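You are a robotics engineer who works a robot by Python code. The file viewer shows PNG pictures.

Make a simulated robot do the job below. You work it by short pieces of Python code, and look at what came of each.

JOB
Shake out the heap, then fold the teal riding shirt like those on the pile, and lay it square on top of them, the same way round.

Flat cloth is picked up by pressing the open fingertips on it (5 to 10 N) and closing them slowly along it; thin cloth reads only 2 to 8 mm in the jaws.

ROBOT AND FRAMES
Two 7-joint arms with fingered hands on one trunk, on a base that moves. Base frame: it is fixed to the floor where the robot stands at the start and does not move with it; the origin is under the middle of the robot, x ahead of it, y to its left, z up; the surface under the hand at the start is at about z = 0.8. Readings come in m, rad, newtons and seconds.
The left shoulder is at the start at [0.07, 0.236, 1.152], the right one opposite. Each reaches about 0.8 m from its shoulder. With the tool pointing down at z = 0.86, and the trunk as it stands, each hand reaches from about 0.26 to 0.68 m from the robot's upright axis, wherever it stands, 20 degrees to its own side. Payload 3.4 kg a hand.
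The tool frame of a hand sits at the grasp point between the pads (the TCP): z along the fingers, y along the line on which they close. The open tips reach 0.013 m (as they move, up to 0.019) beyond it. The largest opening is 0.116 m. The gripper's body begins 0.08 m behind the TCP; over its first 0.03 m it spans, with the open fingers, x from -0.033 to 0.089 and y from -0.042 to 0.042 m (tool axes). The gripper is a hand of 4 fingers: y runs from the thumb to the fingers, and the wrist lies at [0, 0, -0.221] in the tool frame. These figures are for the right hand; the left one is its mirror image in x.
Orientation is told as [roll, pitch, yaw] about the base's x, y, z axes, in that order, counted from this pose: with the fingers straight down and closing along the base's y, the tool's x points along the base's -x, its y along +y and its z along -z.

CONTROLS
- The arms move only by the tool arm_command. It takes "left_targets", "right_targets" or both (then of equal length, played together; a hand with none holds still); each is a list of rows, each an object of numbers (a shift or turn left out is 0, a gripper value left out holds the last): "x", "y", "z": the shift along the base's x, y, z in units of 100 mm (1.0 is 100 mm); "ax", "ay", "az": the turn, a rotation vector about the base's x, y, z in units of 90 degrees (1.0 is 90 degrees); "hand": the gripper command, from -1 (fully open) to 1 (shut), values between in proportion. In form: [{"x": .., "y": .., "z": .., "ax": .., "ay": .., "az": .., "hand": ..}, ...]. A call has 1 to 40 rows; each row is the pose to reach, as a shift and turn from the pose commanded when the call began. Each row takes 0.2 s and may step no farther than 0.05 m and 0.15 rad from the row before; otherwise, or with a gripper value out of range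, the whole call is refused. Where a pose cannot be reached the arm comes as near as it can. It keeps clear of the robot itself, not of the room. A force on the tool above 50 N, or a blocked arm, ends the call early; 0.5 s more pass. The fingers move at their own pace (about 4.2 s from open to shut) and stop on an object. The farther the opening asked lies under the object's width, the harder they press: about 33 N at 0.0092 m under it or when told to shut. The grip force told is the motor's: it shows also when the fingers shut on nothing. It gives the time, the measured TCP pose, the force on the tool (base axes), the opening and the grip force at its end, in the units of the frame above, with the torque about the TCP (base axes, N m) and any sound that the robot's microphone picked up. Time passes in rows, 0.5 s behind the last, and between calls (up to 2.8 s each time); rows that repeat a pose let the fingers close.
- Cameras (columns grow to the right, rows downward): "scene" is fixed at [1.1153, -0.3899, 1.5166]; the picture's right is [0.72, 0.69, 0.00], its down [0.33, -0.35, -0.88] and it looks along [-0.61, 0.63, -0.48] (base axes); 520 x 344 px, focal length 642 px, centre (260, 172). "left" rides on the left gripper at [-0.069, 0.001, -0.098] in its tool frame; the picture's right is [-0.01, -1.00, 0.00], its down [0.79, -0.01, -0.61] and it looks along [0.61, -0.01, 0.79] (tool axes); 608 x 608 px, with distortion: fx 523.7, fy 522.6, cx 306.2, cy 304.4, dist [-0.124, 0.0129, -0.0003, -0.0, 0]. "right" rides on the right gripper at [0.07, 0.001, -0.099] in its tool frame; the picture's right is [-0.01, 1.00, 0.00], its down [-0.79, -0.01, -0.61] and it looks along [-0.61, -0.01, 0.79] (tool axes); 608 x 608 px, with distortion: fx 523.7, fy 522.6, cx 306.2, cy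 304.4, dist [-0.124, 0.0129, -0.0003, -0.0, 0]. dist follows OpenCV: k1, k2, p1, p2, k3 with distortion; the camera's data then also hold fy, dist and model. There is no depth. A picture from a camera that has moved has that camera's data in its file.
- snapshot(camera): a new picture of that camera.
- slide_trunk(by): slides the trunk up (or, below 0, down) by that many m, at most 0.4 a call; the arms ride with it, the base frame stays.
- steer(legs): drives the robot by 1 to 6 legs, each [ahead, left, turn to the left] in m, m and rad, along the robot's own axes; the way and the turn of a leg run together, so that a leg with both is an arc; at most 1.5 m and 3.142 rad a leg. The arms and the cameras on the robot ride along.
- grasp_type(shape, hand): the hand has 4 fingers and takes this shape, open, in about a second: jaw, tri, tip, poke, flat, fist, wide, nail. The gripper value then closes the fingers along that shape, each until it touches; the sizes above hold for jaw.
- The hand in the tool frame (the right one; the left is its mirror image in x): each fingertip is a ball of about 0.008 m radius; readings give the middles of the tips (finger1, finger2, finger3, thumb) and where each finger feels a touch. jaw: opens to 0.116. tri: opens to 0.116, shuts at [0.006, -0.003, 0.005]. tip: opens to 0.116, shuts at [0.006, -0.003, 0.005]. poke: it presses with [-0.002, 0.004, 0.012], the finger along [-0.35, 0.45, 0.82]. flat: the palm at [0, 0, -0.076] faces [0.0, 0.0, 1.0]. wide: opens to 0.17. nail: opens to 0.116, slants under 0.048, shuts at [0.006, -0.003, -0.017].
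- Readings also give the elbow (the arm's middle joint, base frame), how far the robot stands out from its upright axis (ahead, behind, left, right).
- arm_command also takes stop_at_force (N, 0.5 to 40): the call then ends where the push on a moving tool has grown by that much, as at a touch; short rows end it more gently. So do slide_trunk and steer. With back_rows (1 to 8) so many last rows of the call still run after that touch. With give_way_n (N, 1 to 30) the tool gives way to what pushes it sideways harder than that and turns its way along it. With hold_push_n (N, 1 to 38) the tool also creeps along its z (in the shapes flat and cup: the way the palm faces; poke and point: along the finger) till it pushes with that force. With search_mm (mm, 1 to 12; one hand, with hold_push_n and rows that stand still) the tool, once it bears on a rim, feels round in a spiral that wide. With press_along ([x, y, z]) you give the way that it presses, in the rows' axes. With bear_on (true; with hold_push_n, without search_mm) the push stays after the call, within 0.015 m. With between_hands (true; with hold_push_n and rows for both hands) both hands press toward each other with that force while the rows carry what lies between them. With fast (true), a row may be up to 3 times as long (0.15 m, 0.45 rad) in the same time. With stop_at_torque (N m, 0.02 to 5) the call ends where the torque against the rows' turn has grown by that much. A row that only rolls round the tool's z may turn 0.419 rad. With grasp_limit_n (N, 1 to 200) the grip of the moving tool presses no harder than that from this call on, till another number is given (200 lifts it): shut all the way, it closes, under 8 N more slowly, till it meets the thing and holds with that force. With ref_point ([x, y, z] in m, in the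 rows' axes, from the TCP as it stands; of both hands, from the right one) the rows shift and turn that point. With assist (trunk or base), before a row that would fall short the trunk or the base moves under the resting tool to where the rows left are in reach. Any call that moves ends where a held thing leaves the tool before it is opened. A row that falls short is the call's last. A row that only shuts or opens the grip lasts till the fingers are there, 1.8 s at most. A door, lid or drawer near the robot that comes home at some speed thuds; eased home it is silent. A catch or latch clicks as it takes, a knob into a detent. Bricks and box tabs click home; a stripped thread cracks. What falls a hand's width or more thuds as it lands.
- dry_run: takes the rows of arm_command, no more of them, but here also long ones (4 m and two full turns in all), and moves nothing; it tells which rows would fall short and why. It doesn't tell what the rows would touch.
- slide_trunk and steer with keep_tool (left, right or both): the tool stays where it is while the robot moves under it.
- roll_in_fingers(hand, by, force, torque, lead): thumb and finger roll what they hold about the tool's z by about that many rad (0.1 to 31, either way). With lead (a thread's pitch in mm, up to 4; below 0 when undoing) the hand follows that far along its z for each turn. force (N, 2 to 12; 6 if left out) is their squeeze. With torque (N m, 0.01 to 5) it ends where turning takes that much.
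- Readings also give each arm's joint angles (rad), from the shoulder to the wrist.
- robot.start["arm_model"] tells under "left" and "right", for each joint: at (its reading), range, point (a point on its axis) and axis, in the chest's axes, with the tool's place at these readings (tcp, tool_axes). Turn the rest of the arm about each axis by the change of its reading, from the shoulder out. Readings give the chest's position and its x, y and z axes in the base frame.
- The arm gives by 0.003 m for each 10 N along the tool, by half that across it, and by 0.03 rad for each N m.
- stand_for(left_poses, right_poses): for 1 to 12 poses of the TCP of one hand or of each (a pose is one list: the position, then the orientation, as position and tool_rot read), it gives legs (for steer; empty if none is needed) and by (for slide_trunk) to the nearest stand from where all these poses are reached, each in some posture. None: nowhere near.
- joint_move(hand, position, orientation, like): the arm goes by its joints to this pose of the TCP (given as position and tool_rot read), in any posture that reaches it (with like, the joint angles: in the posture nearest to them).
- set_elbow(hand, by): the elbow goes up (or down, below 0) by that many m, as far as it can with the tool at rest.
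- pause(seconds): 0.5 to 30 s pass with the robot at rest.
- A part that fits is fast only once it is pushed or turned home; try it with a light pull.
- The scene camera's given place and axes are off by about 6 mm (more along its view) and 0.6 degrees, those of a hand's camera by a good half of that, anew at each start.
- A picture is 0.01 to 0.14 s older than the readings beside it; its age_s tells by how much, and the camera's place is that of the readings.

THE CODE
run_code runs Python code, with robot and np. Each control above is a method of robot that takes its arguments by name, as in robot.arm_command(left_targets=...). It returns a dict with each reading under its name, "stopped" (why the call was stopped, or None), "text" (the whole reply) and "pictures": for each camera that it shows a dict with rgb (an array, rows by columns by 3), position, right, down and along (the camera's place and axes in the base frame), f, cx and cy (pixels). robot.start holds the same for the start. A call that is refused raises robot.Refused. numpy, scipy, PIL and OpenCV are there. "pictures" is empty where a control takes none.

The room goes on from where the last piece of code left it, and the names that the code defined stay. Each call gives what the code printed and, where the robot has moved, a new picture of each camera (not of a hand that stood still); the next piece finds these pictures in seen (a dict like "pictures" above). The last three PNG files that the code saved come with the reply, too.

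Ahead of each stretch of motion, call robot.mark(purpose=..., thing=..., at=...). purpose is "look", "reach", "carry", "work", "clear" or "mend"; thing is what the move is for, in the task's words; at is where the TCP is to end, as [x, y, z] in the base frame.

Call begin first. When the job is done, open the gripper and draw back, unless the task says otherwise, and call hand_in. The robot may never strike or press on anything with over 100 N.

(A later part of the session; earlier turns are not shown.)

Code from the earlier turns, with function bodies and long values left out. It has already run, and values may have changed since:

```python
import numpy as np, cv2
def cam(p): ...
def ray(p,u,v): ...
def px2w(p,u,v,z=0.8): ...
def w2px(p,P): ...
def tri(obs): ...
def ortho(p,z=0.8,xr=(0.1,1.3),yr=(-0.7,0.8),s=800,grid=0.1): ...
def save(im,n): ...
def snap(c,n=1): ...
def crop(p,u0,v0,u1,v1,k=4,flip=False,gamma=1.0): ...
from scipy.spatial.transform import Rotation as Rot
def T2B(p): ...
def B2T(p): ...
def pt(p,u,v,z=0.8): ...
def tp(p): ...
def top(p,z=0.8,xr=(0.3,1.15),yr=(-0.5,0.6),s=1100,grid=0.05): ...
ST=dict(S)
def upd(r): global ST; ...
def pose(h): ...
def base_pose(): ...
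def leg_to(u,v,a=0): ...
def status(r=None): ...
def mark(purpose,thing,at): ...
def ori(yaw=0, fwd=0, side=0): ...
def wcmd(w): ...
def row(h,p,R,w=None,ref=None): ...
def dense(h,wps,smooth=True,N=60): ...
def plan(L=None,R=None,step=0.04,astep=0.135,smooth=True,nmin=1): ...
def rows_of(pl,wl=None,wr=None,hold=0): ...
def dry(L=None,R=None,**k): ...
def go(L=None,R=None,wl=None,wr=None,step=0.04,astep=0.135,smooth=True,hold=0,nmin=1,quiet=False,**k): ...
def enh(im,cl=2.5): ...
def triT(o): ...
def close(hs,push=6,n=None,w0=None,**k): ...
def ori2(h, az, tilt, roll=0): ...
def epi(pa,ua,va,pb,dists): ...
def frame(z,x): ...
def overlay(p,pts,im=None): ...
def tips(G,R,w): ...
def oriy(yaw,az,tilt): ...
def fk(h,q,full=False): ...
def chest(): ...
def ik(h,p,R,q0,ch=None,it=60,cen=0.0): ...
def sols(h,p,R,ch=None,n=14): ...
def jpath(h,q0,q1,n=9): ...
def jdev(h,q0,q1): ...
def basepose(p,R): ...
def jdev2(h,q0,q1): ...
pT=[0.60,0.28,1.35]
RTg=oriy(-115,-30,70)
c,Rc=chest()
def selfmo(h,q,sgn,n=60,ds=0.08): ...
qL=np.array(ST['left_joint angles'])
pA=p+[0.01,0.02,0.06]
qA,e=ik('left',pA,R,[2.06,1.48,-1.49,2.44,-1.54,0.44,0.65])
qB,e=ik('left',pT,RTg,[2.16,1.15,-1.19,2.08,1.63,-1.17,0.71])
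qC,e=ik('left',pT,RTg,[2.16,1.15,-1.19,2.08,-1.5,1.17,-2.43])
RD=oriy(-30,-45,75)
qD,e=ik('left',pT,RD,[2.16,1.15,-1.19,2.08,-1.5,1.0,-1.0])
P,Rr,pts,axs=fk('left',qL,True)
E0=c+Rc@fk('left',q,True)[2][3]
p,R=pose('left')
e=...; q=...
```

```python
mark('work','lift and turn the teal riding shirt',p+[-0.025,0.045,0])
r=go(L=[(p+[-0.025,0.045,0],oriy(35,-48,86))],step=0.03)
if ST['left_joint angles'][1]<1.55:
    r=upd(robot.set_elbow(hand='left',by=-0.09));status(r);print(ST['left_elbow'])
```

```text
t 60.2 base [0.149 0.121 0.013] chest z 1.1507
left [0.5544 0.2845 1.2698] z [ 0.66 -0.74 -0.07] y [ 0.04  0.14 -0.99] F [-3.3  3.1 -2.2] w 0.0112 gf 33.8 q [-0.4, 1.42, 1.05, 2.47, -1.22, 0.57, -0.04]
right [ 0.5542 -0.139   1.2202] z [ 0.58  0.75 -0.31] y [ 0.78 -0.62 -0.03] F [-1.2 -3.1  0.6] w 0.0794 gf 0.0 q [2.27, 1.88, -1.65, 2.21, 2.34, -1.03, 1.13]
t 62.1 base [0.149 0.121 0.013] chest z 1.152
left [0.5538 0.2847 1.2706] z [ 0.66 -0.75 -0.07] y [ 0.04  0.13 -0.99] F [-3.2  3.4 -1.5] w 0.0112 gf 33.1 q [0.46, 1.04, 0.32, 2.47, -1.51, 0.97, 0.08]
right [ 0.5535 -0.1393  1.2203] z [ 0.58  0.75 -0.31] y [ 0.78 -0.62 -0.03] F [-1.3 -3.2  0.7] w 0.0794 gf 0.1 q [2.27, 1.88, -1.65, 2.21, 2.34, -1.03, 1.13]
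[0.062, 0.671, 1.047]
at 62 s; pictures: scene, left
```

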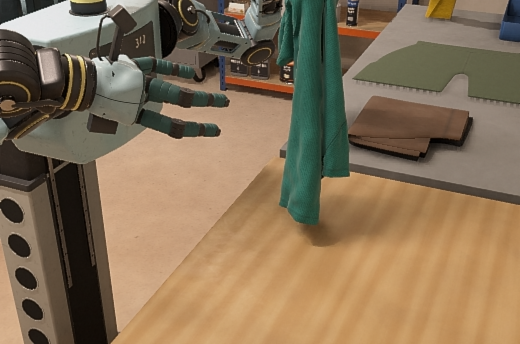

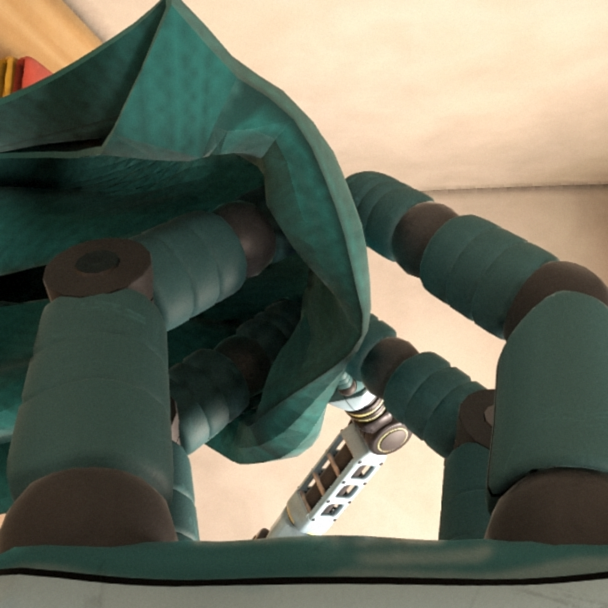

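```python
Lw=[([0.59,0.25,1.32],oriy(-35,-48,72)),([0.63,0.21,1.35],oriy(-110,-40,55))]
Rw=[([0.565,-0.125,1.235],oriy(-125,58,82)),([0.57,-0.11,1.24],oriy(-118,66,92))]
dry(L=Lw,R=Rw)
def simq(h,wps,cen=0.05,q=None,every=4,ch=None):
    q=np.array(ST[h+'_joint angles']) if q is None else q
    seq=plan(**{h[0].upper():wps})[h]
    for i,(p,R) in enumerate(seq):
        q,e=ik(h,p,R,q,cen=cen,it=16,ch=ch)
        if i%every==0 or i==len(seq)-1:print(h,np.round(p,2),np.round(q,2),round(e,4))
    return q
simq('left',Lw);simq('right',Rw);
```

```text
20 rows: every row is in reach
left fingertips at the last pose, as now bent (base frame): [[0.515, 0.405, 1.358], [0.522, 0.441, 1.348], [0.513, 0.439, 1.338], [0.507, 0.402, 1.345]]
right fingertips at the last pose, as now bent (base frame): [[0.622, 0.102, 1.256], [0.62, 0.105, 1.218], [0.524, 0.109, 1.224], [0.526, 0.108, 1.261]]
left [0.56 0.28 1.28] [ 0.54  1.09  0.24  2.42 -1.47  0.96 -0.06] 0.0
left [0.57 0.27 1.3 ] [ 1.04  1.15 -0.19  2.26 -1.41  1.03 -0.54] 0.0
left [0.59 0.25 1.32] [ 1.38  1.   -0.44  2.13 -1.49  1.22 -0.98] 0.0
left [0.6  0.24 1.33] [ 1.62  0.88 -0.63  1.95 -1.47  1.36 -1.5 ] 0.0
left [0.62 0.22 1.34] [ 1.83  0.77 -0.81  1.79 -1.48  1.46 -2.  ] 0.0
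left [0.63 0.21 1.35] [ 1.96  0.7  -0.95  1.69 -1.51  1.49 -2.36] 0.0
right [ 0.56 -0.13  1.23] [ 2.26  1.86 -1.7   2.18  2.44 -0.95  1.01] 0.0
right [ 0.57 -0.11  1.24] [ 2.32  1.8  -1.96  2.11  2.86 -0.85  0.56] 0.0034
at 66 s; pictures: scene
```

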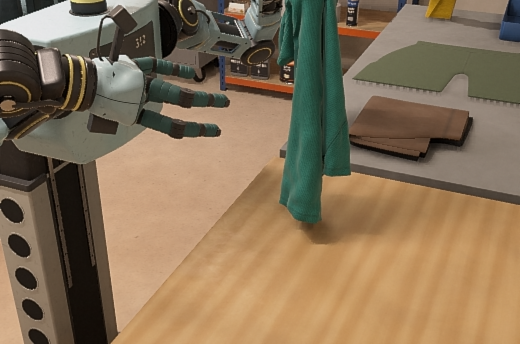

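```python
Lw=[([0.60,0.24,1.31],oriy(-35,-45,72)),([0.67,0.18,1.33],oriy(-110,-35,58))]
Rw=[([0.56,-0.125,1.225],oriy(-128,53,80)),([0.565,-0.11,1.23],oriy(-125,55,88))]
mark('work','lift and turn the teal riding shirt',Lw[-1][0])
r=go(L=Lw,R=Rw,astep=0.12)
```

```text
t 71.3 base [0.149 0.121 0.013] chest z 1.1513
left [0.6705 0.1797 1.3297] z [ 0.69 -0.49 -0.53] y [ 0.57 -0.08  0.82] F [-2.8  1.8 -1.5] w 0.0106 gf 33.7 q [1.8, 0.55, -0.85, 1.7, -1.79, 1.51, -2.35]
right [ 0.5656 -0.1106  1.2293] z [ 0.58  0.82 -0.03] y [ 0.82 -0.58 -0.  ] F [-1.9 -5.   1.1] w 0.0794 gf 0.0 q [2.35, 1.94, -1.89, 2.29, 2.51, -0.73, 0.84]
at 71 s; pictures: scene, right, left
```

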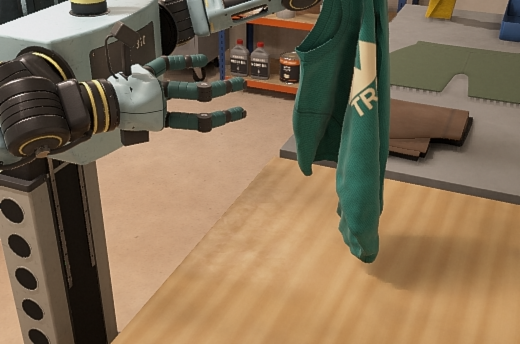

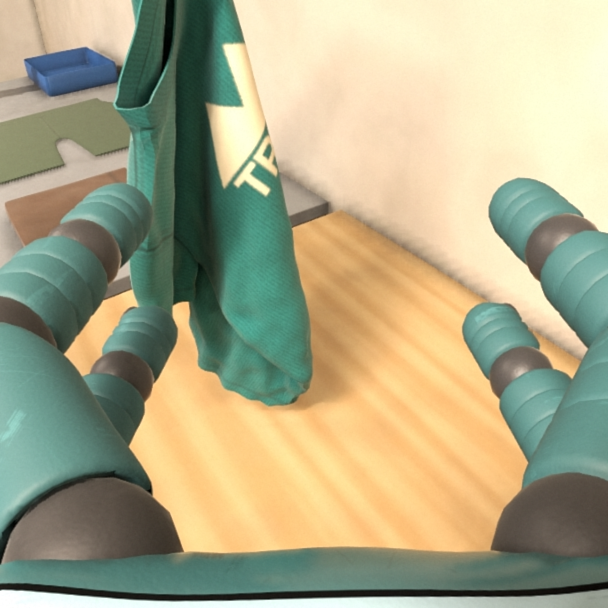

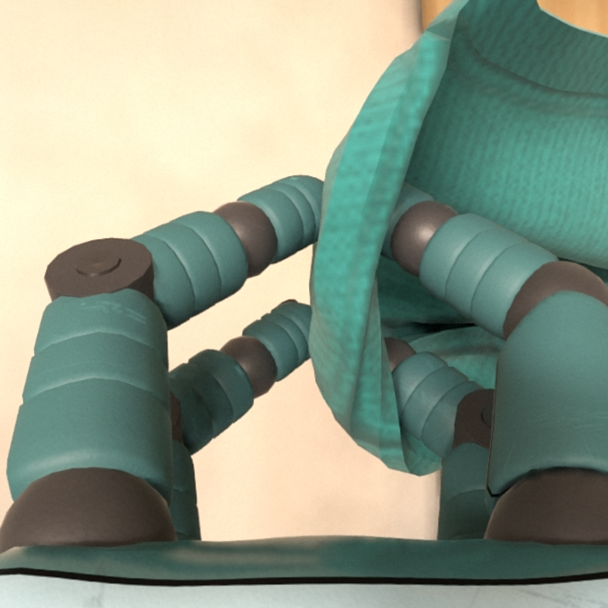

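```python
pr5=snap('right',2);ps5=snap('scene',3);pl5=snap('left',1)
save(enh(crop(pr5,100,0,480,400,3,gamma=0.9),2),'a.png');save(enh(crop(ps5,290,0,440,280,4.5,gamma=0.6),2),'b.png')
```

```text
at 75 s; pictures: a.png, b.png
```

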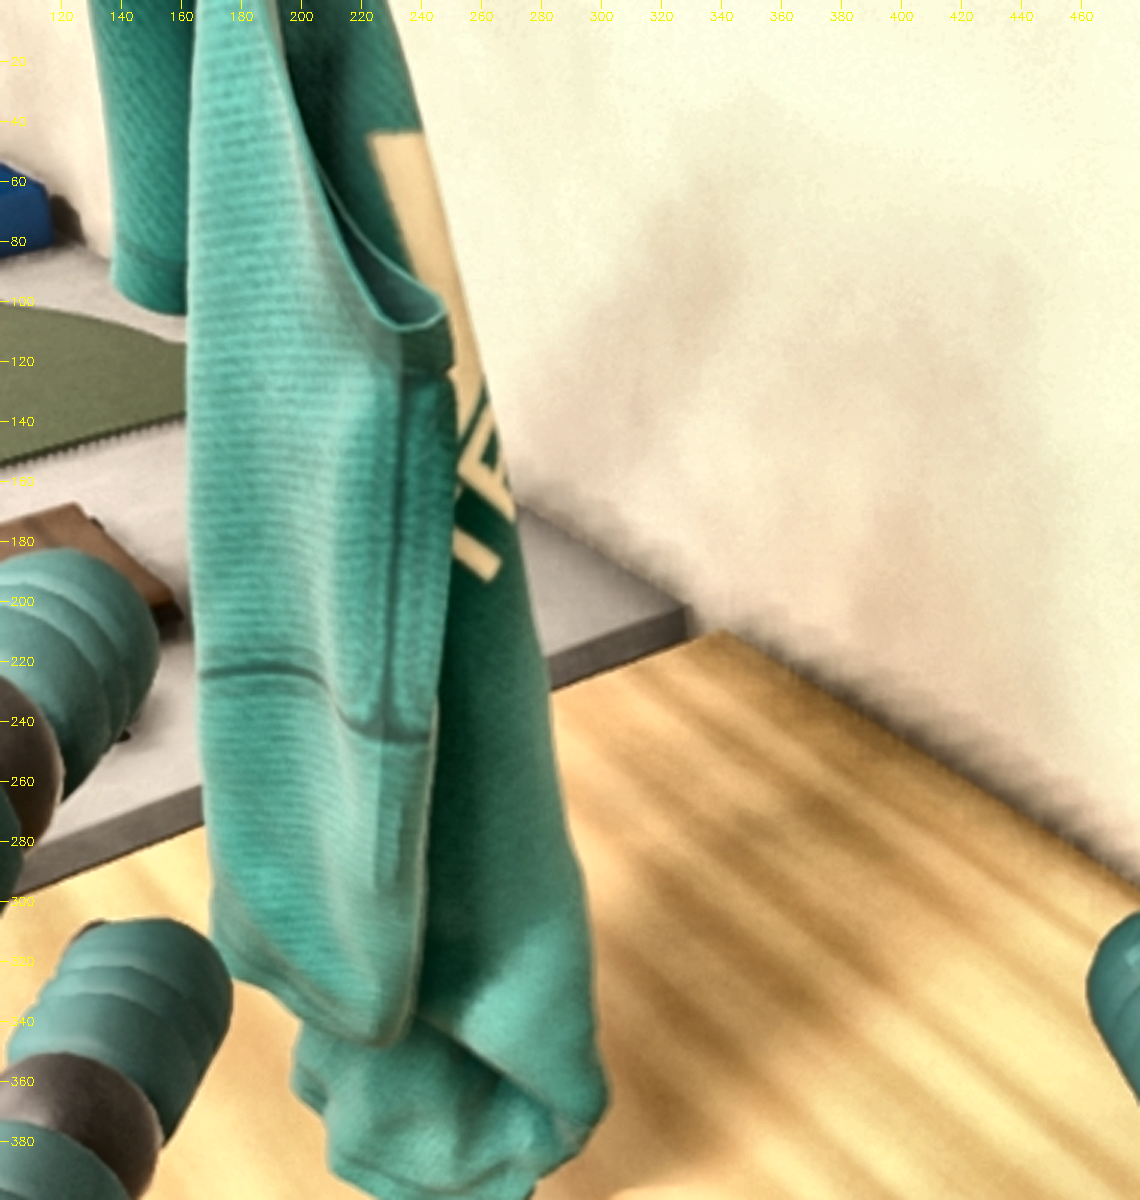

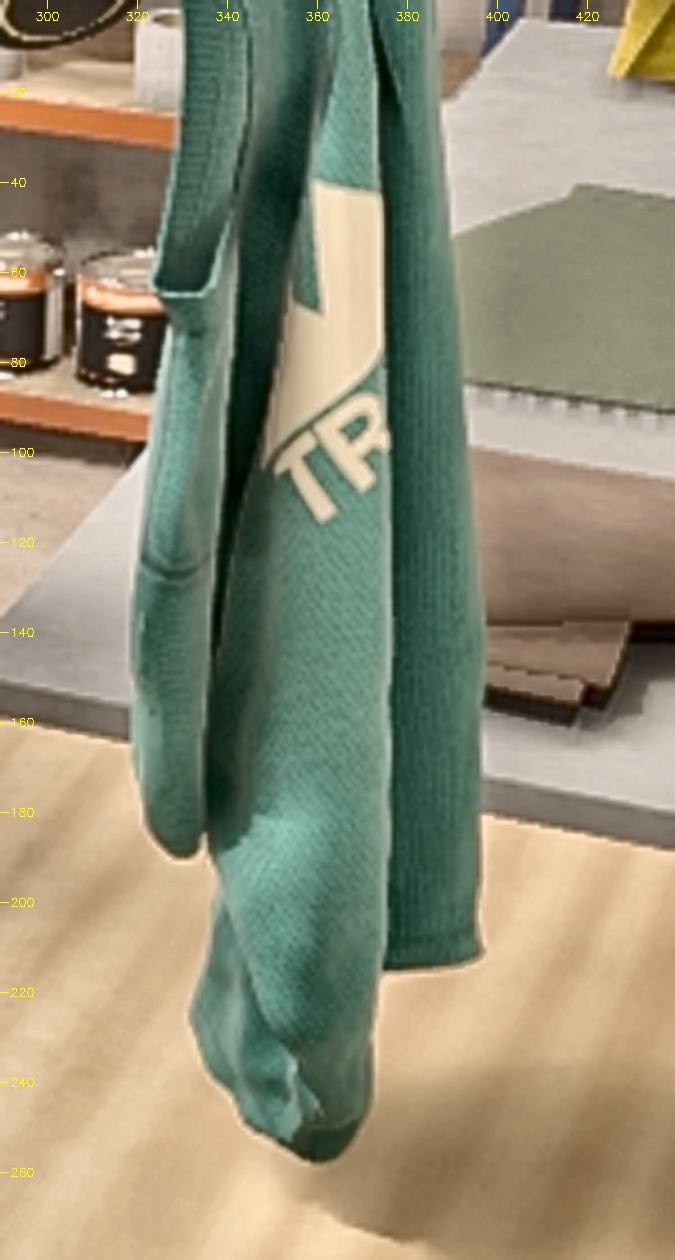

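```python
print('S1',triT([(pr5,228,244),(ps5,321,125)]));print('A',triT([(pr5,232,110),(ps5,325,64)]));print('back',triT([(pr5,243,246),(ps5,330,127)]))
pr6=snap('right',1);ps6=snap('scene',2)
save(enh(crop(pr6,100,0,480,400,3,gamma=0.9),2),'a.png');save(enh(crop(ps6,290,0,440,280,4.5,gamma=0.6),2),'b.png')
```

```text
S1 (array([0.6424, 0.0938, 1.1056]), array([0.0006, 0.0006]))
A (array([0.6478, 0.0802, 1.2051]), array([0.0032, 0.0032]))
back (array([0.6551, 0.0961, 1.1009]), array([0.0032, 0.0032]))
at 75 s; pictures: a.png, b.png
```

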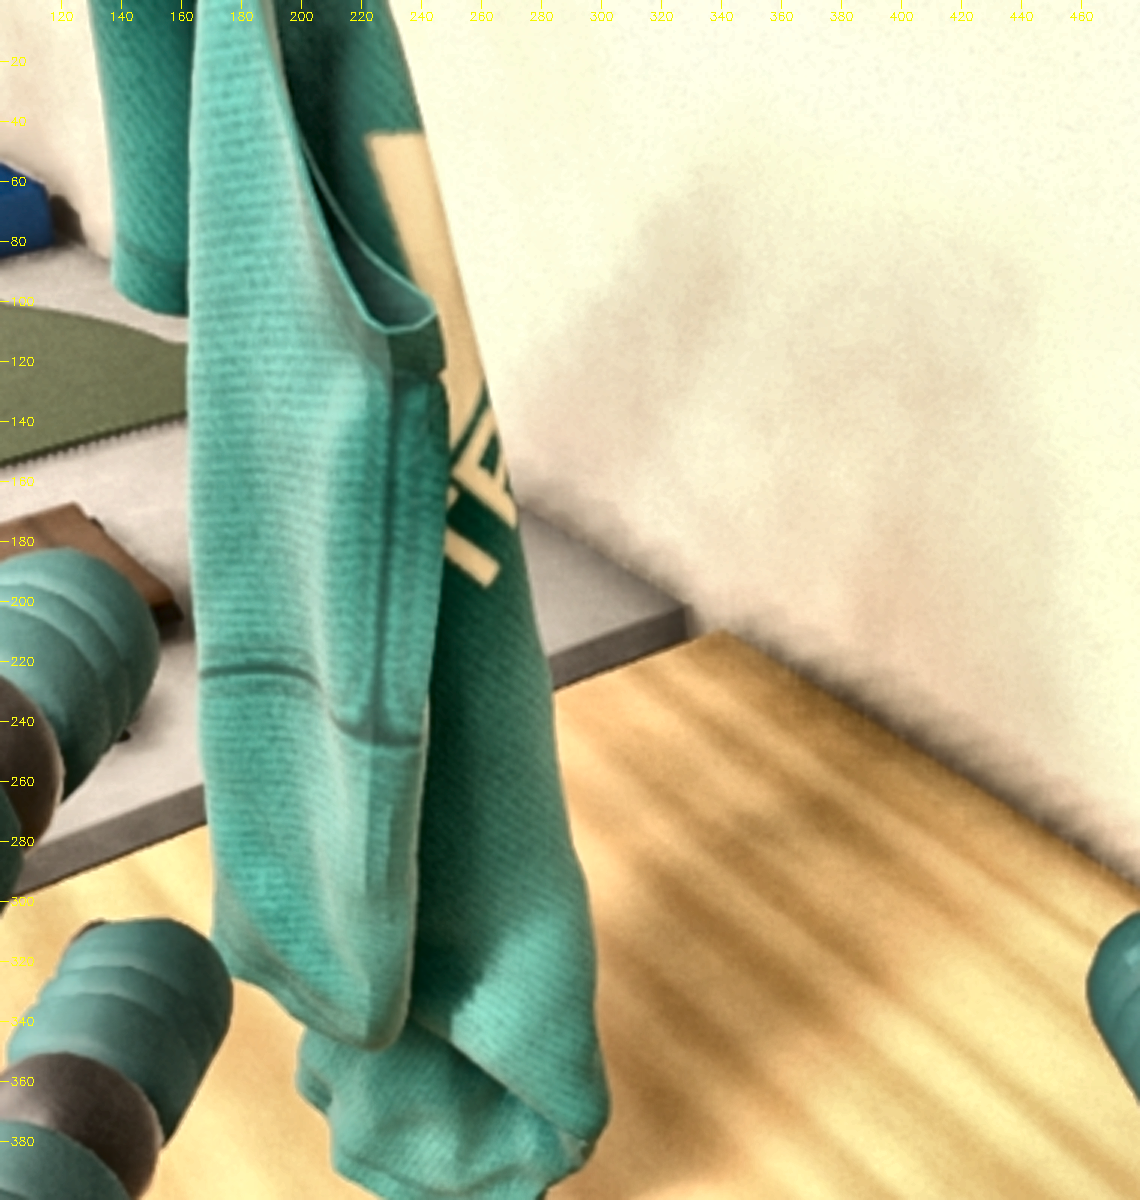

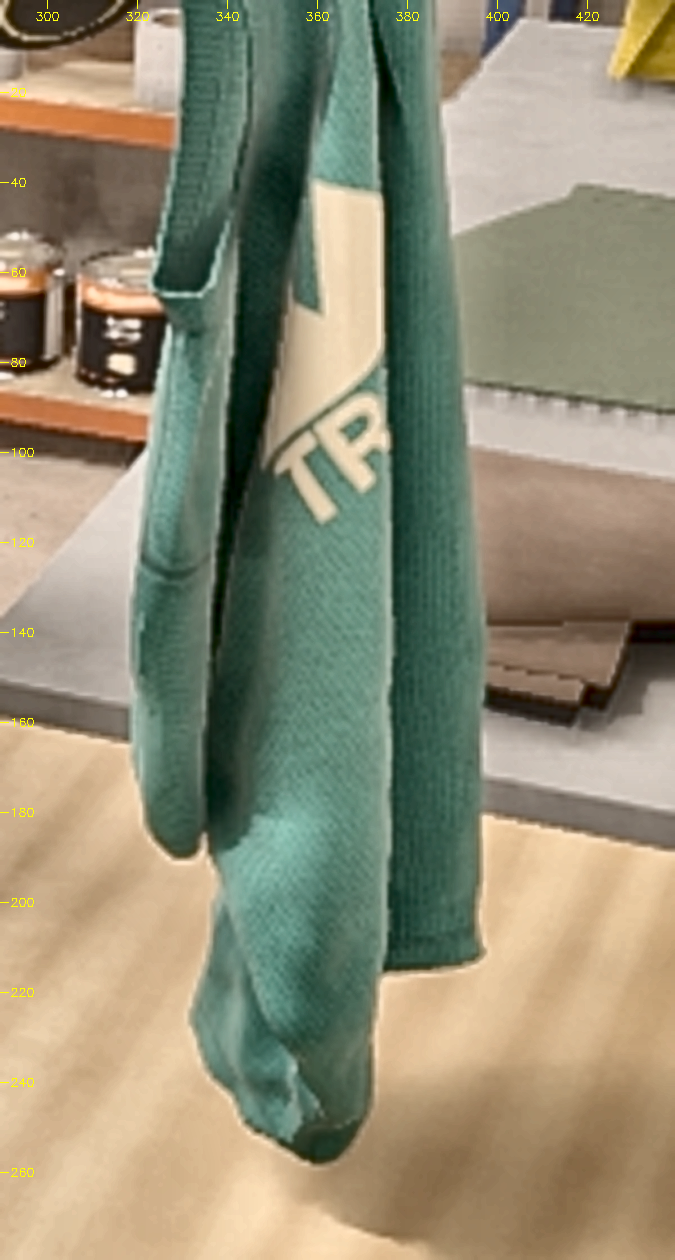

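```python
S1=np.array([0.642,0.094,1.106])
for az,tl in((80,78),(72,75)):
    RR=oriy(az-180,az,tl);GR=S1+0.020*RR[:,2]+0.016*RR[:,0]
    Rw=[(GR-0.09*RR[:,2],RR),(GR,RR)]
    print(az,tl,np.round(GR,3),np.round(RR[:,0],2));dry(R=Rw);simq('right',Rw,every=3)
```

```text
80 78 [0.646 0.117 1.117] [0.04 0.2  0.98]
7 rows: every row is in reach
right fingertips at the last pose, as now bent (base frame): [[0.607, 0.358, 1.136], [0.609, 0.351, 1.098], [0.515, 0.332, 1.099], [0.513, 0.34, 1.135]]
right [ 0.58 -0.08  1.21] [ 2.33  1.82 -1.99  2.26  2.59 -0.67  0.7 ] 0.0
right [0.62 0.01 1.15] [ 1.79  1.35 -1.71  2.02  2.86 -0.67  0.31] 0.0
right [0.65 0.12 1.12] [ 1.48  0.98 -1.43  1.89  2.56 -0.56  0.53] 0.0
72 75 [0.649 0.116 1.116] [0.08 0.25 0.97]
7 rows: every row is in reach
right fingertips at the last pose, as now bent (base frame): [[0.612, 0.353, 1.134], [0.613, 0.344, 1.097], [0.517, 0.338, 1.098], [0.516, 0.349, 1.133]]
right [ 0.58 -0.08  1.21] [ 2.31  1.83 -1.95  2.29  2.54 -0.65  0.76] 0.0
right [0.61 0.01 1.15] [ 2.    1.41 -1.87  2.16  2.68 -0.52  0.54] 0.0
right [0.65 0.12 1.12] [ 1.7   1.01 -1.65  2.    2.4  -0.37  0.78] 0.0
at 75 s; pictures: scene
```

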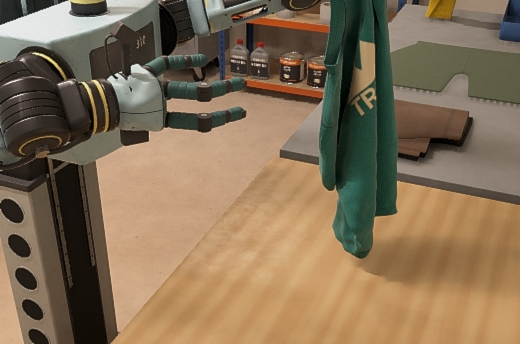

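```python
az,tl=77,77
RR=oriy(az-180,az,tl);GR=S1+0.020*RR[:,2]+0.016*RR[:,0]
mark('reach','right shoulder of the teal riding shirt',GR)
r=go(R=[(GR-0.08*RR[:,2],RR)],wr=0.06,step=0.03)
pr7=snap('right',2)
save(cv2.resize(overlay(pr7,tips(GR,RR,0.06)+[GR]),None,fx=2,fy=2,interpolation=cv2.INTER_CUBIC),'a.png')
```

```text
t 76.8 base [0.149 0.121 0.013] chest z 1.1507
left [0.6698 0.1799 1.3296] z [ 0.69 -0.5  -0.53] y [ 0.57 -0.08  0.82] F [-3.2  2.4 -1.9] w 0.0106 gf 32.9 q [1.8, 0.55, -0.85, 1.7, -1.78, 1.51, -2.35]
right [0.6295 0.0409 1.1355] z [ 0.22  0.95 -0.22] y [ 0.97 -0.22 -0.  ] F [-2.  -3.1  1.5] w 0.0595 gf 0.0 q [1.86, 1.24, -1.79, 2.0, 2.84, -0.63, 0.35]
at 77 s; pictures: scene, right, a.png
```

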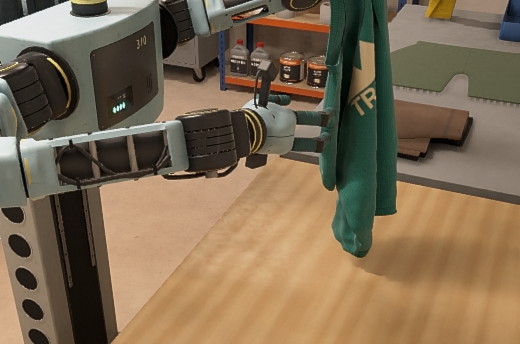

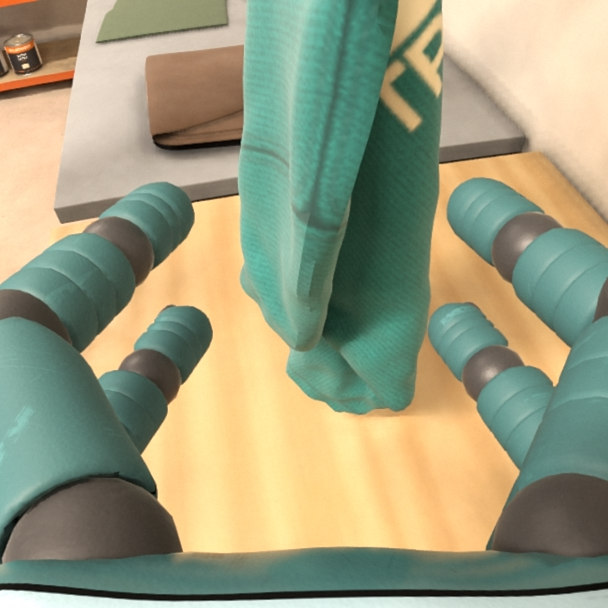

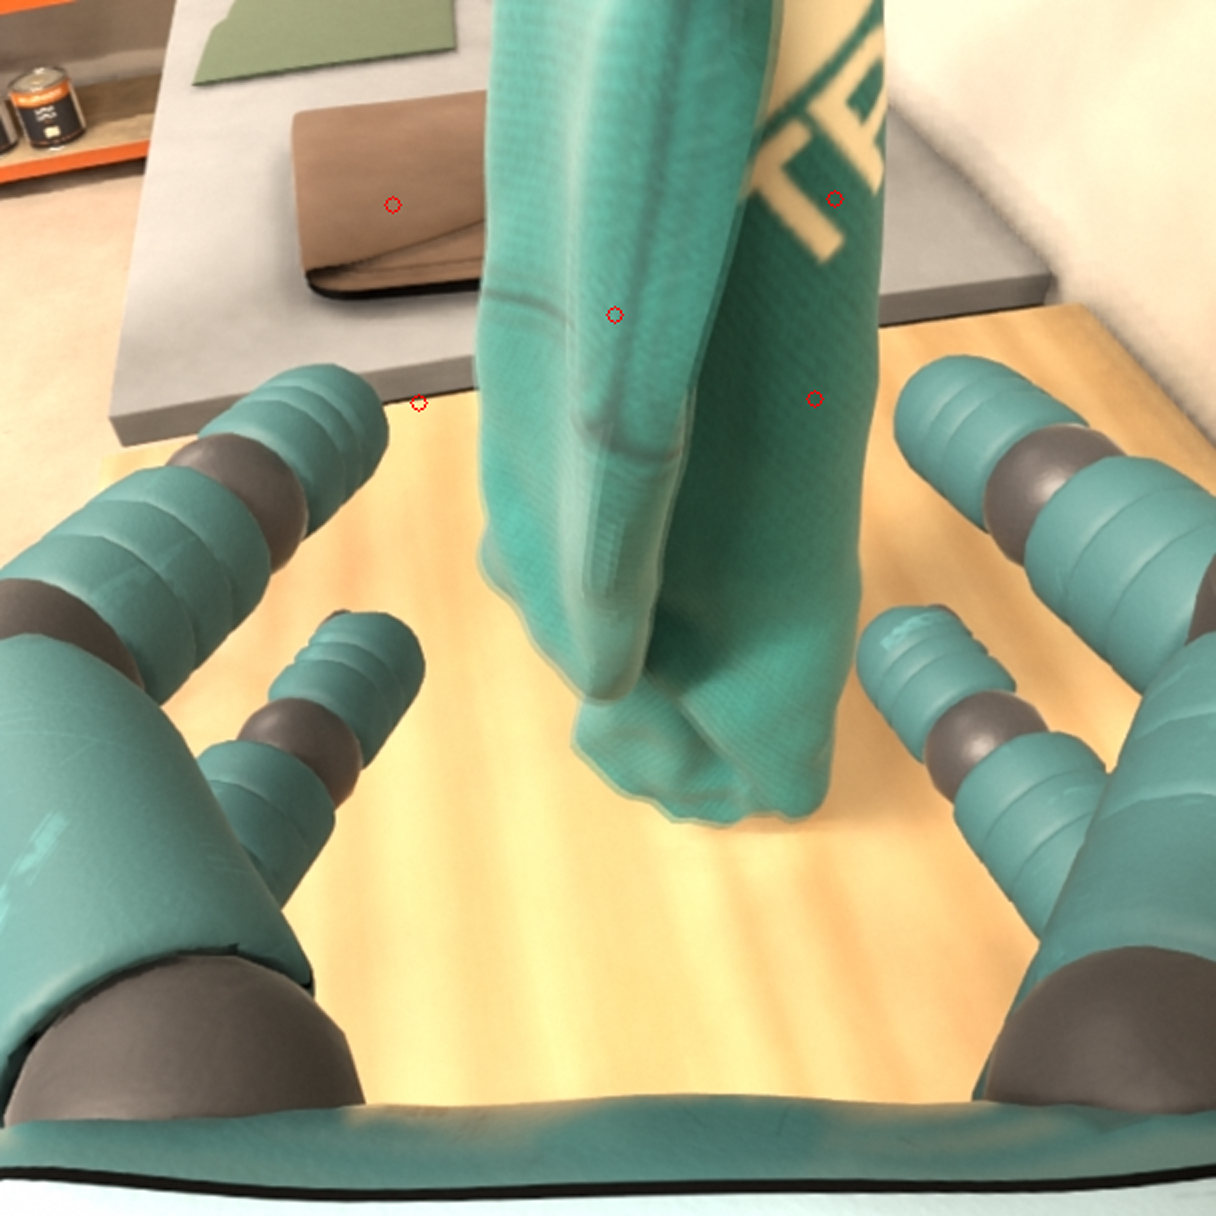

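```python
X,e=triT([(pr6,225,245),(pr7,307,219)]);print(X,e,RR.T@(X-GR))
X2,e=triT([(pr6,262,194),(pr7,412,131)]);print(X2,e,RR.T@(X2-GR))
if abs((RR.T@(X-GR))[2]+0.02)<0.008 and (RR.T@(X2-GR))[2]>0.02:
    r=go(R=[(GR,RR)],step=0.025,quiet=True)
    r=close('right',push=None,n=8)
```

```text
[0.6446 0.1047 1.098 ] [0.0006 0.0006] [-0.02131811  0.00012639 -0.00747196]
[0.6919 0.1284 1.114 ] [0.0002 0.0002] [0.00186003 0.04088275 0.02179701]
at 77 s; pictures: none, as the robot has not moved
```

```python
GR2=GR+0.006*RR[:,2]-0.003*RR[:,0]-0.002*RR[:,1]
mark('reach','right shoulder of the teal riding shirt',GR2)
r=go(R=[(GR2,RR)],step=0.025,wr=0.044,quiet=True)
r=close('right',push=None,n=6)
```

```text
t 82.0 base [0.149 0.121 0.013] chest z 1.1519
left [0.6707 0.18   1.3295] z [ 0.69 -0.5  -0.53] y [ 0.57 -0.08  0.82] F [-3.   2.1 -1.9] w 0.0106 gf 32.5 q [1.8, 0.55, -0.85, 1.7, -1.79, 1.5, -2.35]
right [0.646  0.1223 1.1129] z [ 0.22  0.95 -0.23] y [ 0.97 -0.22  0.  ] F [-2.1 -2.5  1.3] w 0.0118 gf 33.4 q [1.63, 1.0, -1.6, 1.95, 2.59, -0.44, 0.54]
at 82 s; pictures: scene, right
```

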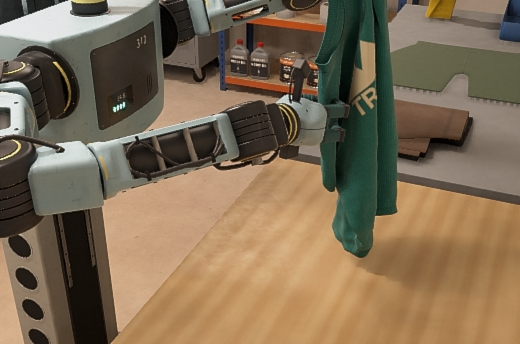

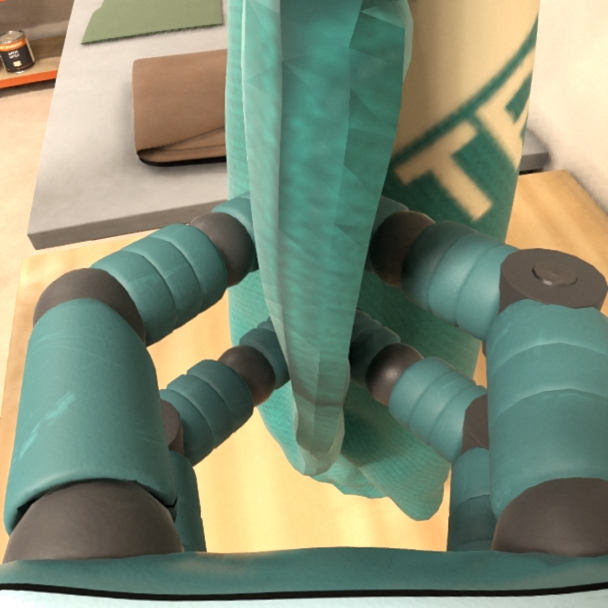

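```python
def hang(h,tilt,inw=12):
    s=1 if h=='right' else -1
    return Rot.from_rotvec([0,-np.radians(tilt),0]).as_matrix()@ori(-90,0,s*inw)
VC=0.19
Lw=[([0.64,0.245,1.335],oriy(-100,-25,52)),([0.60,VC+0.118,1.33],hang('left',45))]
Rw=[([0.625,0.075,1.215],oriy(-95,55,58)),([0.60,VC-0.118,1.33],hang('right',45))]
dry(L=Lw,R=Rw);simq('left',Lw);simq('right',Rw)
pl=plan(L=Lw,R=Rw);print([round(float(np.linalg.norm(a[0]-b[0])),3) for a,b in zip(pl['left'],pl['right'])])
```

```text
10 rows: every row is in reach
left fingertips at the last pose, as now bent (base frame): [[0.457, 0.486, 1.335], [0.45, 0.523, 1.329], [0.443, 0.52, 1.322], [0.45, 0.481, 1.324]]
right fingertips at the last pose, as now bent (base frame): [[0.529, 0.3, 1.335], [0.55, 0.269, 1.331], [0.541, 0.265, 1.321], [0.521, 0.296, 1.324]]
left [0.66 0.21 1.33] [ 1.88  0.63 -0.89  1.72 -1.73  1.58 -2.3 ] 0.0
left [0.6  0.31 1.33] [ 2.09  0.86 -1.02  1.81 -1.52  1.78 -2.22] 0.0
right [0.64 0.11 1.13] [ 1.77  1.03 -1.64  2.    2.38 -0.48  0.76] 0.0
right [0.62 0.07 1.22] [ 2.15  1.   -1.56  2.05  1.86 -0.89  1.27] 0.0
right [0.6  0.07 1.31] [ 2.36  0.66 -1.41  1.8   1.75 -1.46  1.22] 0.0
right [0.6  0.07 1.33] [ 2.41  0.57 -1.41  1.71  1.73 -1.57  1.16] 0.0
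[0.217, 0.212, 0.21, 0.209, 0.208, 0.209, 0.212, 0.218, 0.226, 0.236]
at 86 s; pictures: scene
```

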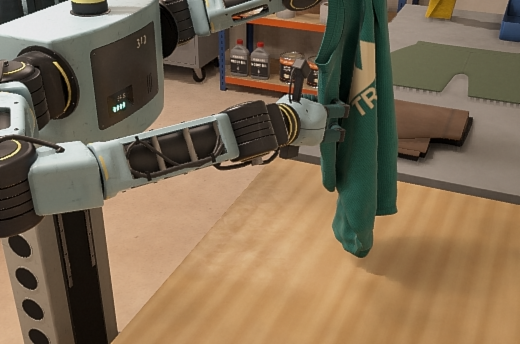

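```python
mark('work','spread the teal riding shirt by its shoulders',Rw[-1][0])
r=go(L=Lw,R=Rw,step=0.03,astep=0.11)
```

```text
t 89.2 base [0.149 0.121 0.013] chest z 1.1514
left [0.6006 0.308  1.3296] z [ 0.69 -0.21 -0.69] y [0.71 0.   0.71] F [-2.9  0.6 -1.3] w 0.0106 gf 32.8 q [2.05, 0.83, -0.96, 1.82, -1.55, 1.82, -2.21]
right [0.6004 0.0721 1.3298] z [ 0.69  0.21 -0.69] y [0.71 0.   0.71] F [-0.  -2.2 -1.1] w 0.0118 gf 33.4 q [2.67, 0.58, -1.71, 1.72, 1.92, -1.39, 1.11]
at 89 s; pictures: scene, right, left
```

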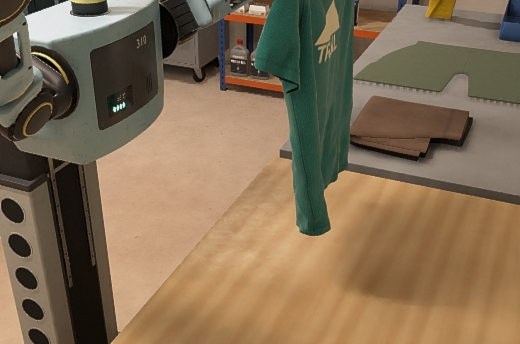

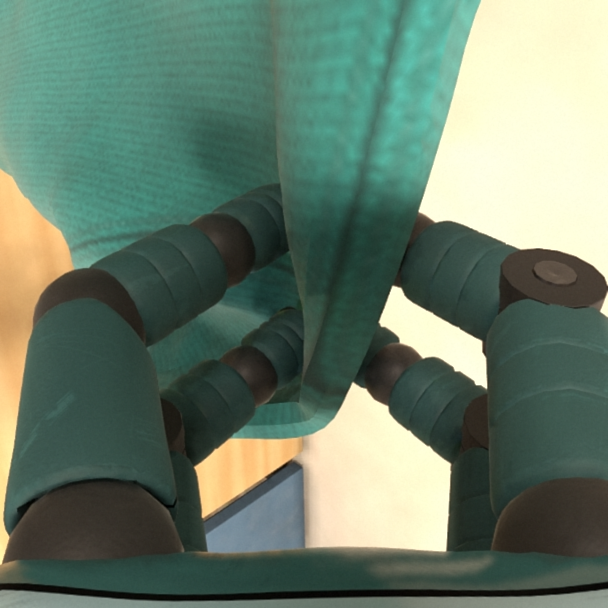

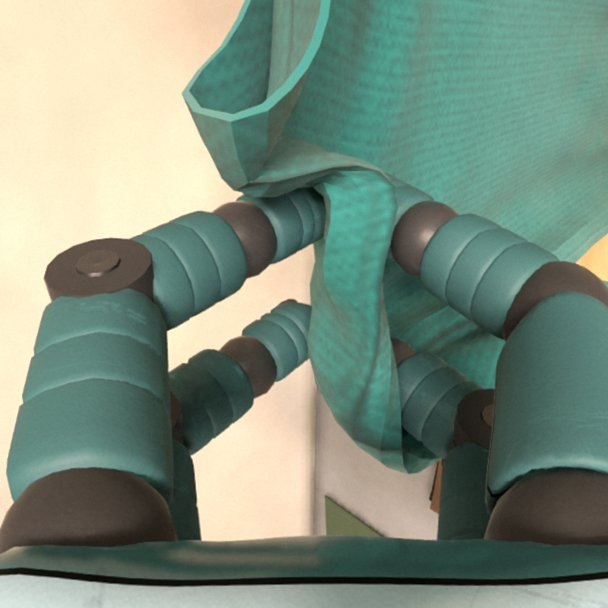

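```python
ps8=snap('scene',3)
save(enh(crop(ps8,230,0,400,260,5,gamma=0.6),2),'a.png')
for q in[(313,236),(349,168),(255,66),(297,91)]:
    c_,d=ray(ps8,*q);c_=B2T(c_);d=B2T(d);print(q,[np.round(c_+d*(u-c_[0])/d[0],3).tolist() for u in(0.59,0.61,0.63)])
mark('work','spread the teal riding shirt by its shoulders',[0.6,VC-0.13,1.33])
r=go(L=[([0.60,VC+0.132,1.33],None)],R=[([0.60,VC-0.132,1.33],None)],step=0.005,stop_at_force=3)
```

```text
(313, 236) [[0.59, 0.252, 0.787], [0.61, 0.187, 0.834], [0.63, 0.121, 0.881]]
(349, 168) [[0.59, 0.506, 0.814], [0.61, 0.425, 0.859], [0.63, 0.343, 0.904]]
(255, 66) [[0.59, -0.038, 1.236], [0.61, -0.084, 1.254], [0.63, -0.131, 1.272]]
(297, 91) [[0.59, 0.129, 1.14], [0.61, 0.072, 1.165], [0.63, 0.015, 1.189]]
STOPPED: stopped in row 3 (left hand): the force on the tool changed by as much as was asked; the commanded pose now lies on the row's line, as far along as the tool got
t 92.9 base [0.149 0.121 0.013] chest z 1.1514
left [0.5994 0.3201 1.3307] z [ 0.69 -0.21 -0.69] y [0.71 0.   0.71] F [-3.5 -1.6 -0.6] w 0.0106 gf 32.8 q [2.05, 0.86, -0.94, 1.81, -1.54, 1.82, -2.24]
right [0.6009 0.0614 1.3299] z [ 0.69  0.21 -0.69] y [ 0.71 -0.    0.71] F [ 0.3  0.2 -0.8] w 0.0118 gf 33.1 q [2.67, 0.62, -1.71, 1.73, 1.92, -1.4, 1.1]
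at 93 s; pictures: scene, right, left, a.png
```

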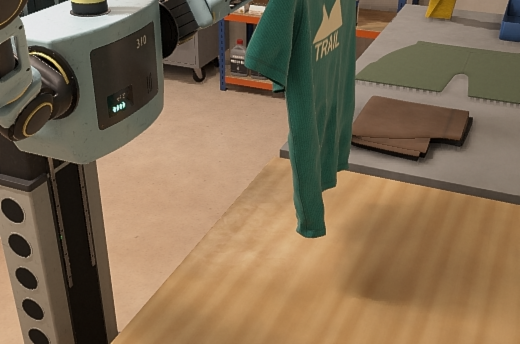

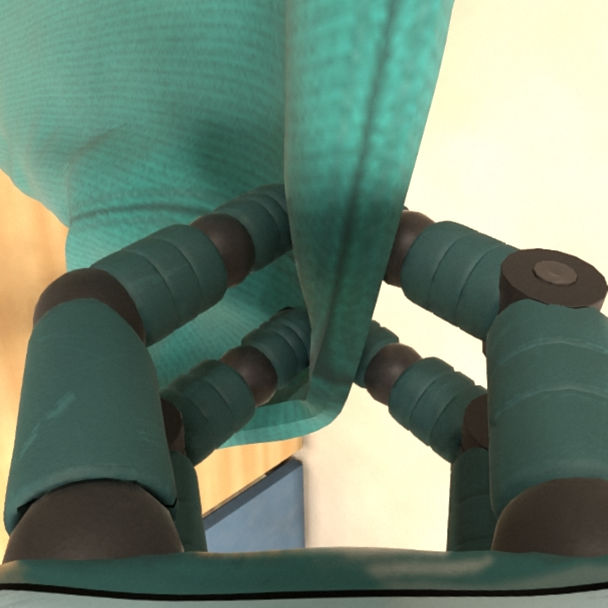

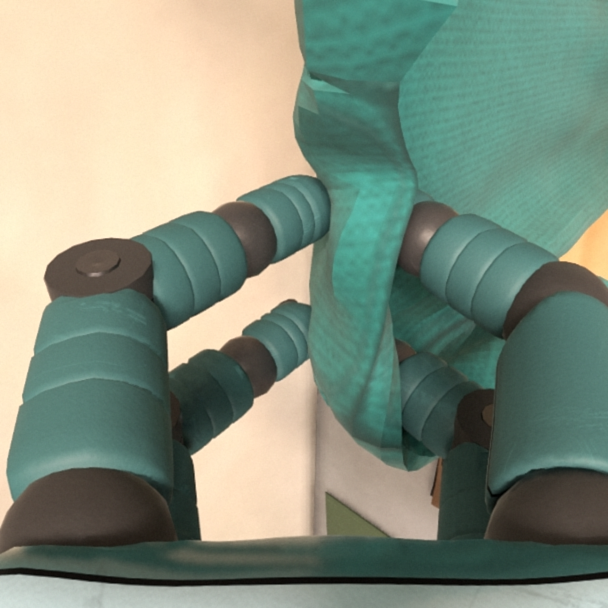

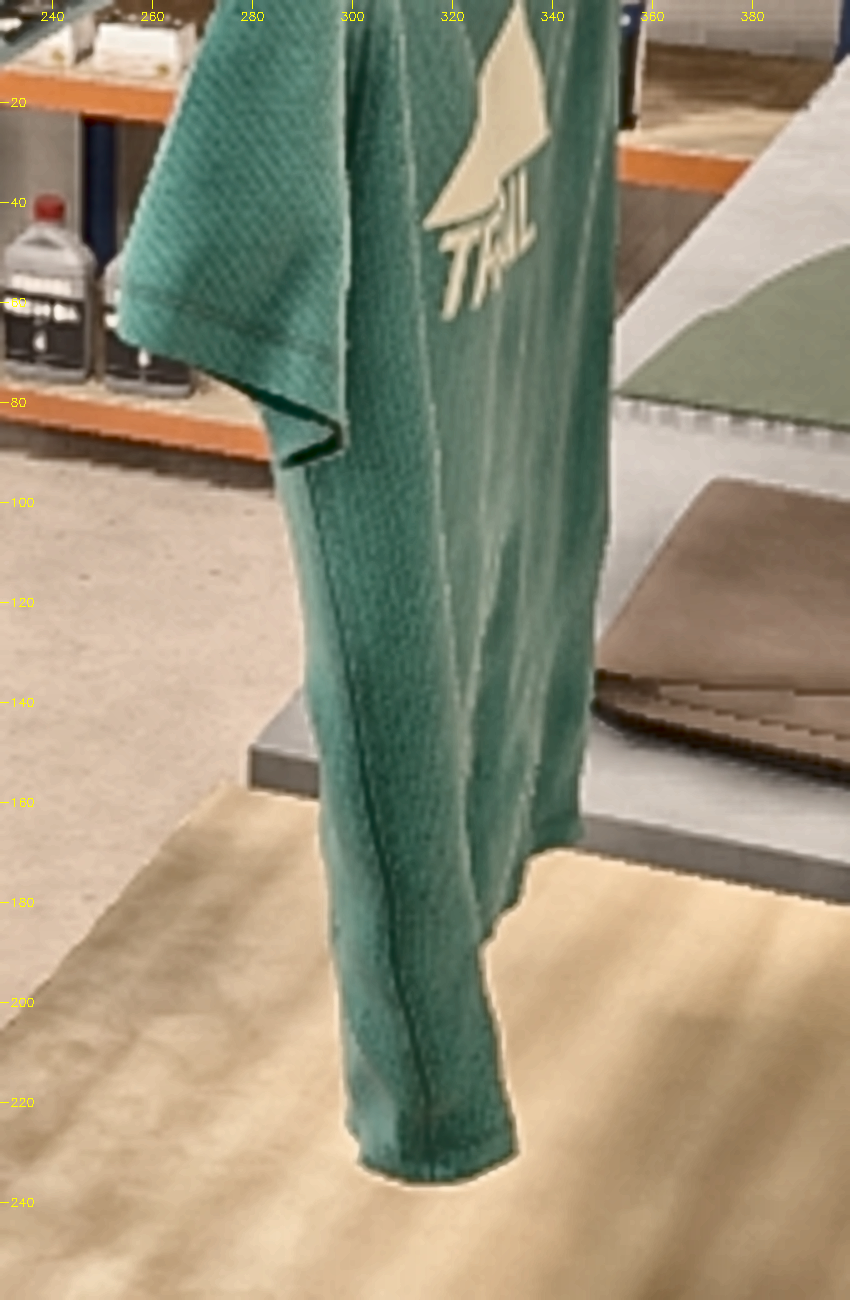

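```python
HW=0.1285
def both(seq,tilt=None,**k):
    # seq of (u,z[,tilt]) for the middle between the hands
    kw={}
    for h,s in(('left',1),('right',-1)):
        kw[h+'_targets']=[row(h,[a[0],VC+s*HW,a[1]],hang(h,a[2] if len(a)>2 else 45)) for a in seq]
    return kw
seq=[(0.60,1.38,52),(0.62,1.40,56),(0.60,1.29,42),(0.59,1.27,40),(0.60,1.38,52),(0.62,1.40,56),(0.60,1.29,42),(0.59,1.27,40),(0.60,1.38,52),(0.62,1.40,56),(0.60,1.29,42),(0.59,1.28,42),(0.59,1.30,45)]
print(robot.dry_run(**both(seq))['text'])
mark('work','shake out the teal riding shirt',[0.59,VC-HW,1.30])
r=upd(robot.arm_command(**both(seq),fast=True));status(r)
```

```text
every row is in reach
left fingertips at the last pose, as now bent (base frame): [[0.445, 0.491, 1.304], [0.439, 0.528, 1.3], [0.431, 0.525, 1.291], [0.437, 0.487, 1.293]]
right fingertips at the last pose, as now bent (base frame): [[0.523, 0.286, 1.305], [0.543, 0.254, 1.3], [0.535, 0.251, 1.291], [0.515, 0.282, 1.295]]
t 97.1 base [0.149 0.121 0.013] chest z 1.1513
left [0.5913 0.3184 1.2995] z [ 0.69 -0.21 -0.7 ] y [0.71 0.   0.7 ] F [-3.5 -1.4 -1.8] w 0.0106 gf 32.7 q [1.97, 0.93, -0.92, 1.95, -1.53, 1.79, -2.18]
right [0.5904 0.0621 1.2998] z [ 0.69  0.21 -0.69] y [0.71 0.   0.71] F [-0.3 -0.4 -1.1] w 0.0118 gf 32.7 q [2.6, 0.68, -1.64, 1.87, 1.85, -1.4, 1.19]
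at 97 s; pictures: scene, right, left
```

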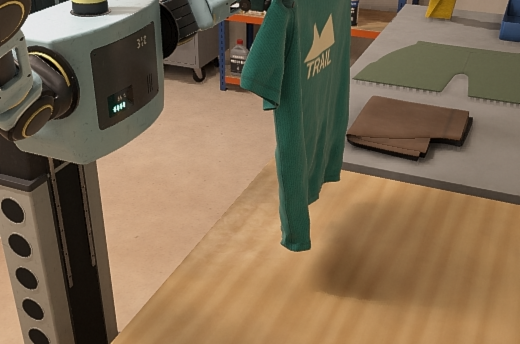

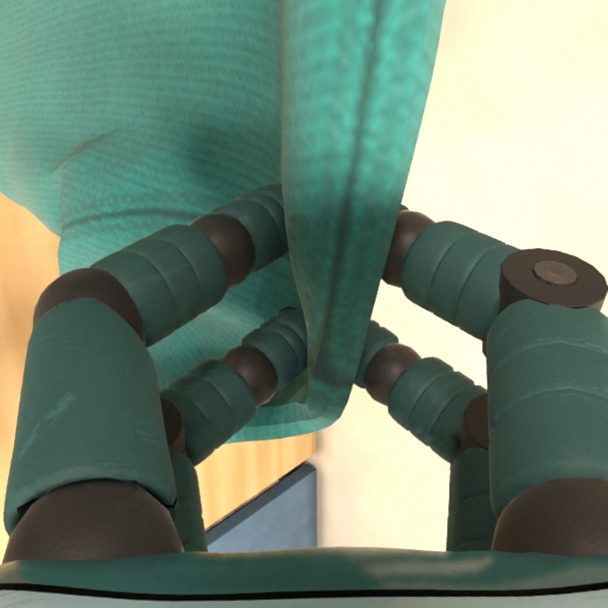

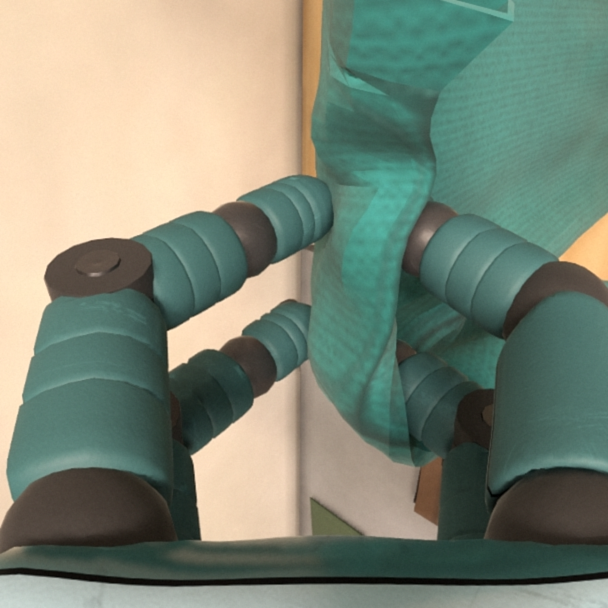

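```python
mark('work','lay the teal riding shirt flat, chest down',[0.39,0.11,1.30])
r=upd(robot.steer(legs=[leg_to(-0.05,0.17,0)]));status(r)
```

```text
t 100.0 base [-0.048  0.179 -0.008] chest z 1.1514
left [0.3964 0.3611 1.2989] z [ 0.68 -0.22 -0.7 ] y [ 0.71 -0.01  0.7 ] F [-3.1 -0.4 -1.1] w 0.0106 gf 33.4 q [1.97, 0.93, -0.92, 1.95, -1.53, 1.79, -2.18]
right [0.3913 0.1047 1.2996] z [ 0.69  0.2  -0.69] y [ 0.71 -0.01  0.71] F [-0.  -0.4 -1.4] w 0.0118 gf 33.2 q [2.6, 0.68, -1.64, 1.87, 1.85, -1.4, 1.19]
at 100 s; pictures: scene, right, left
```

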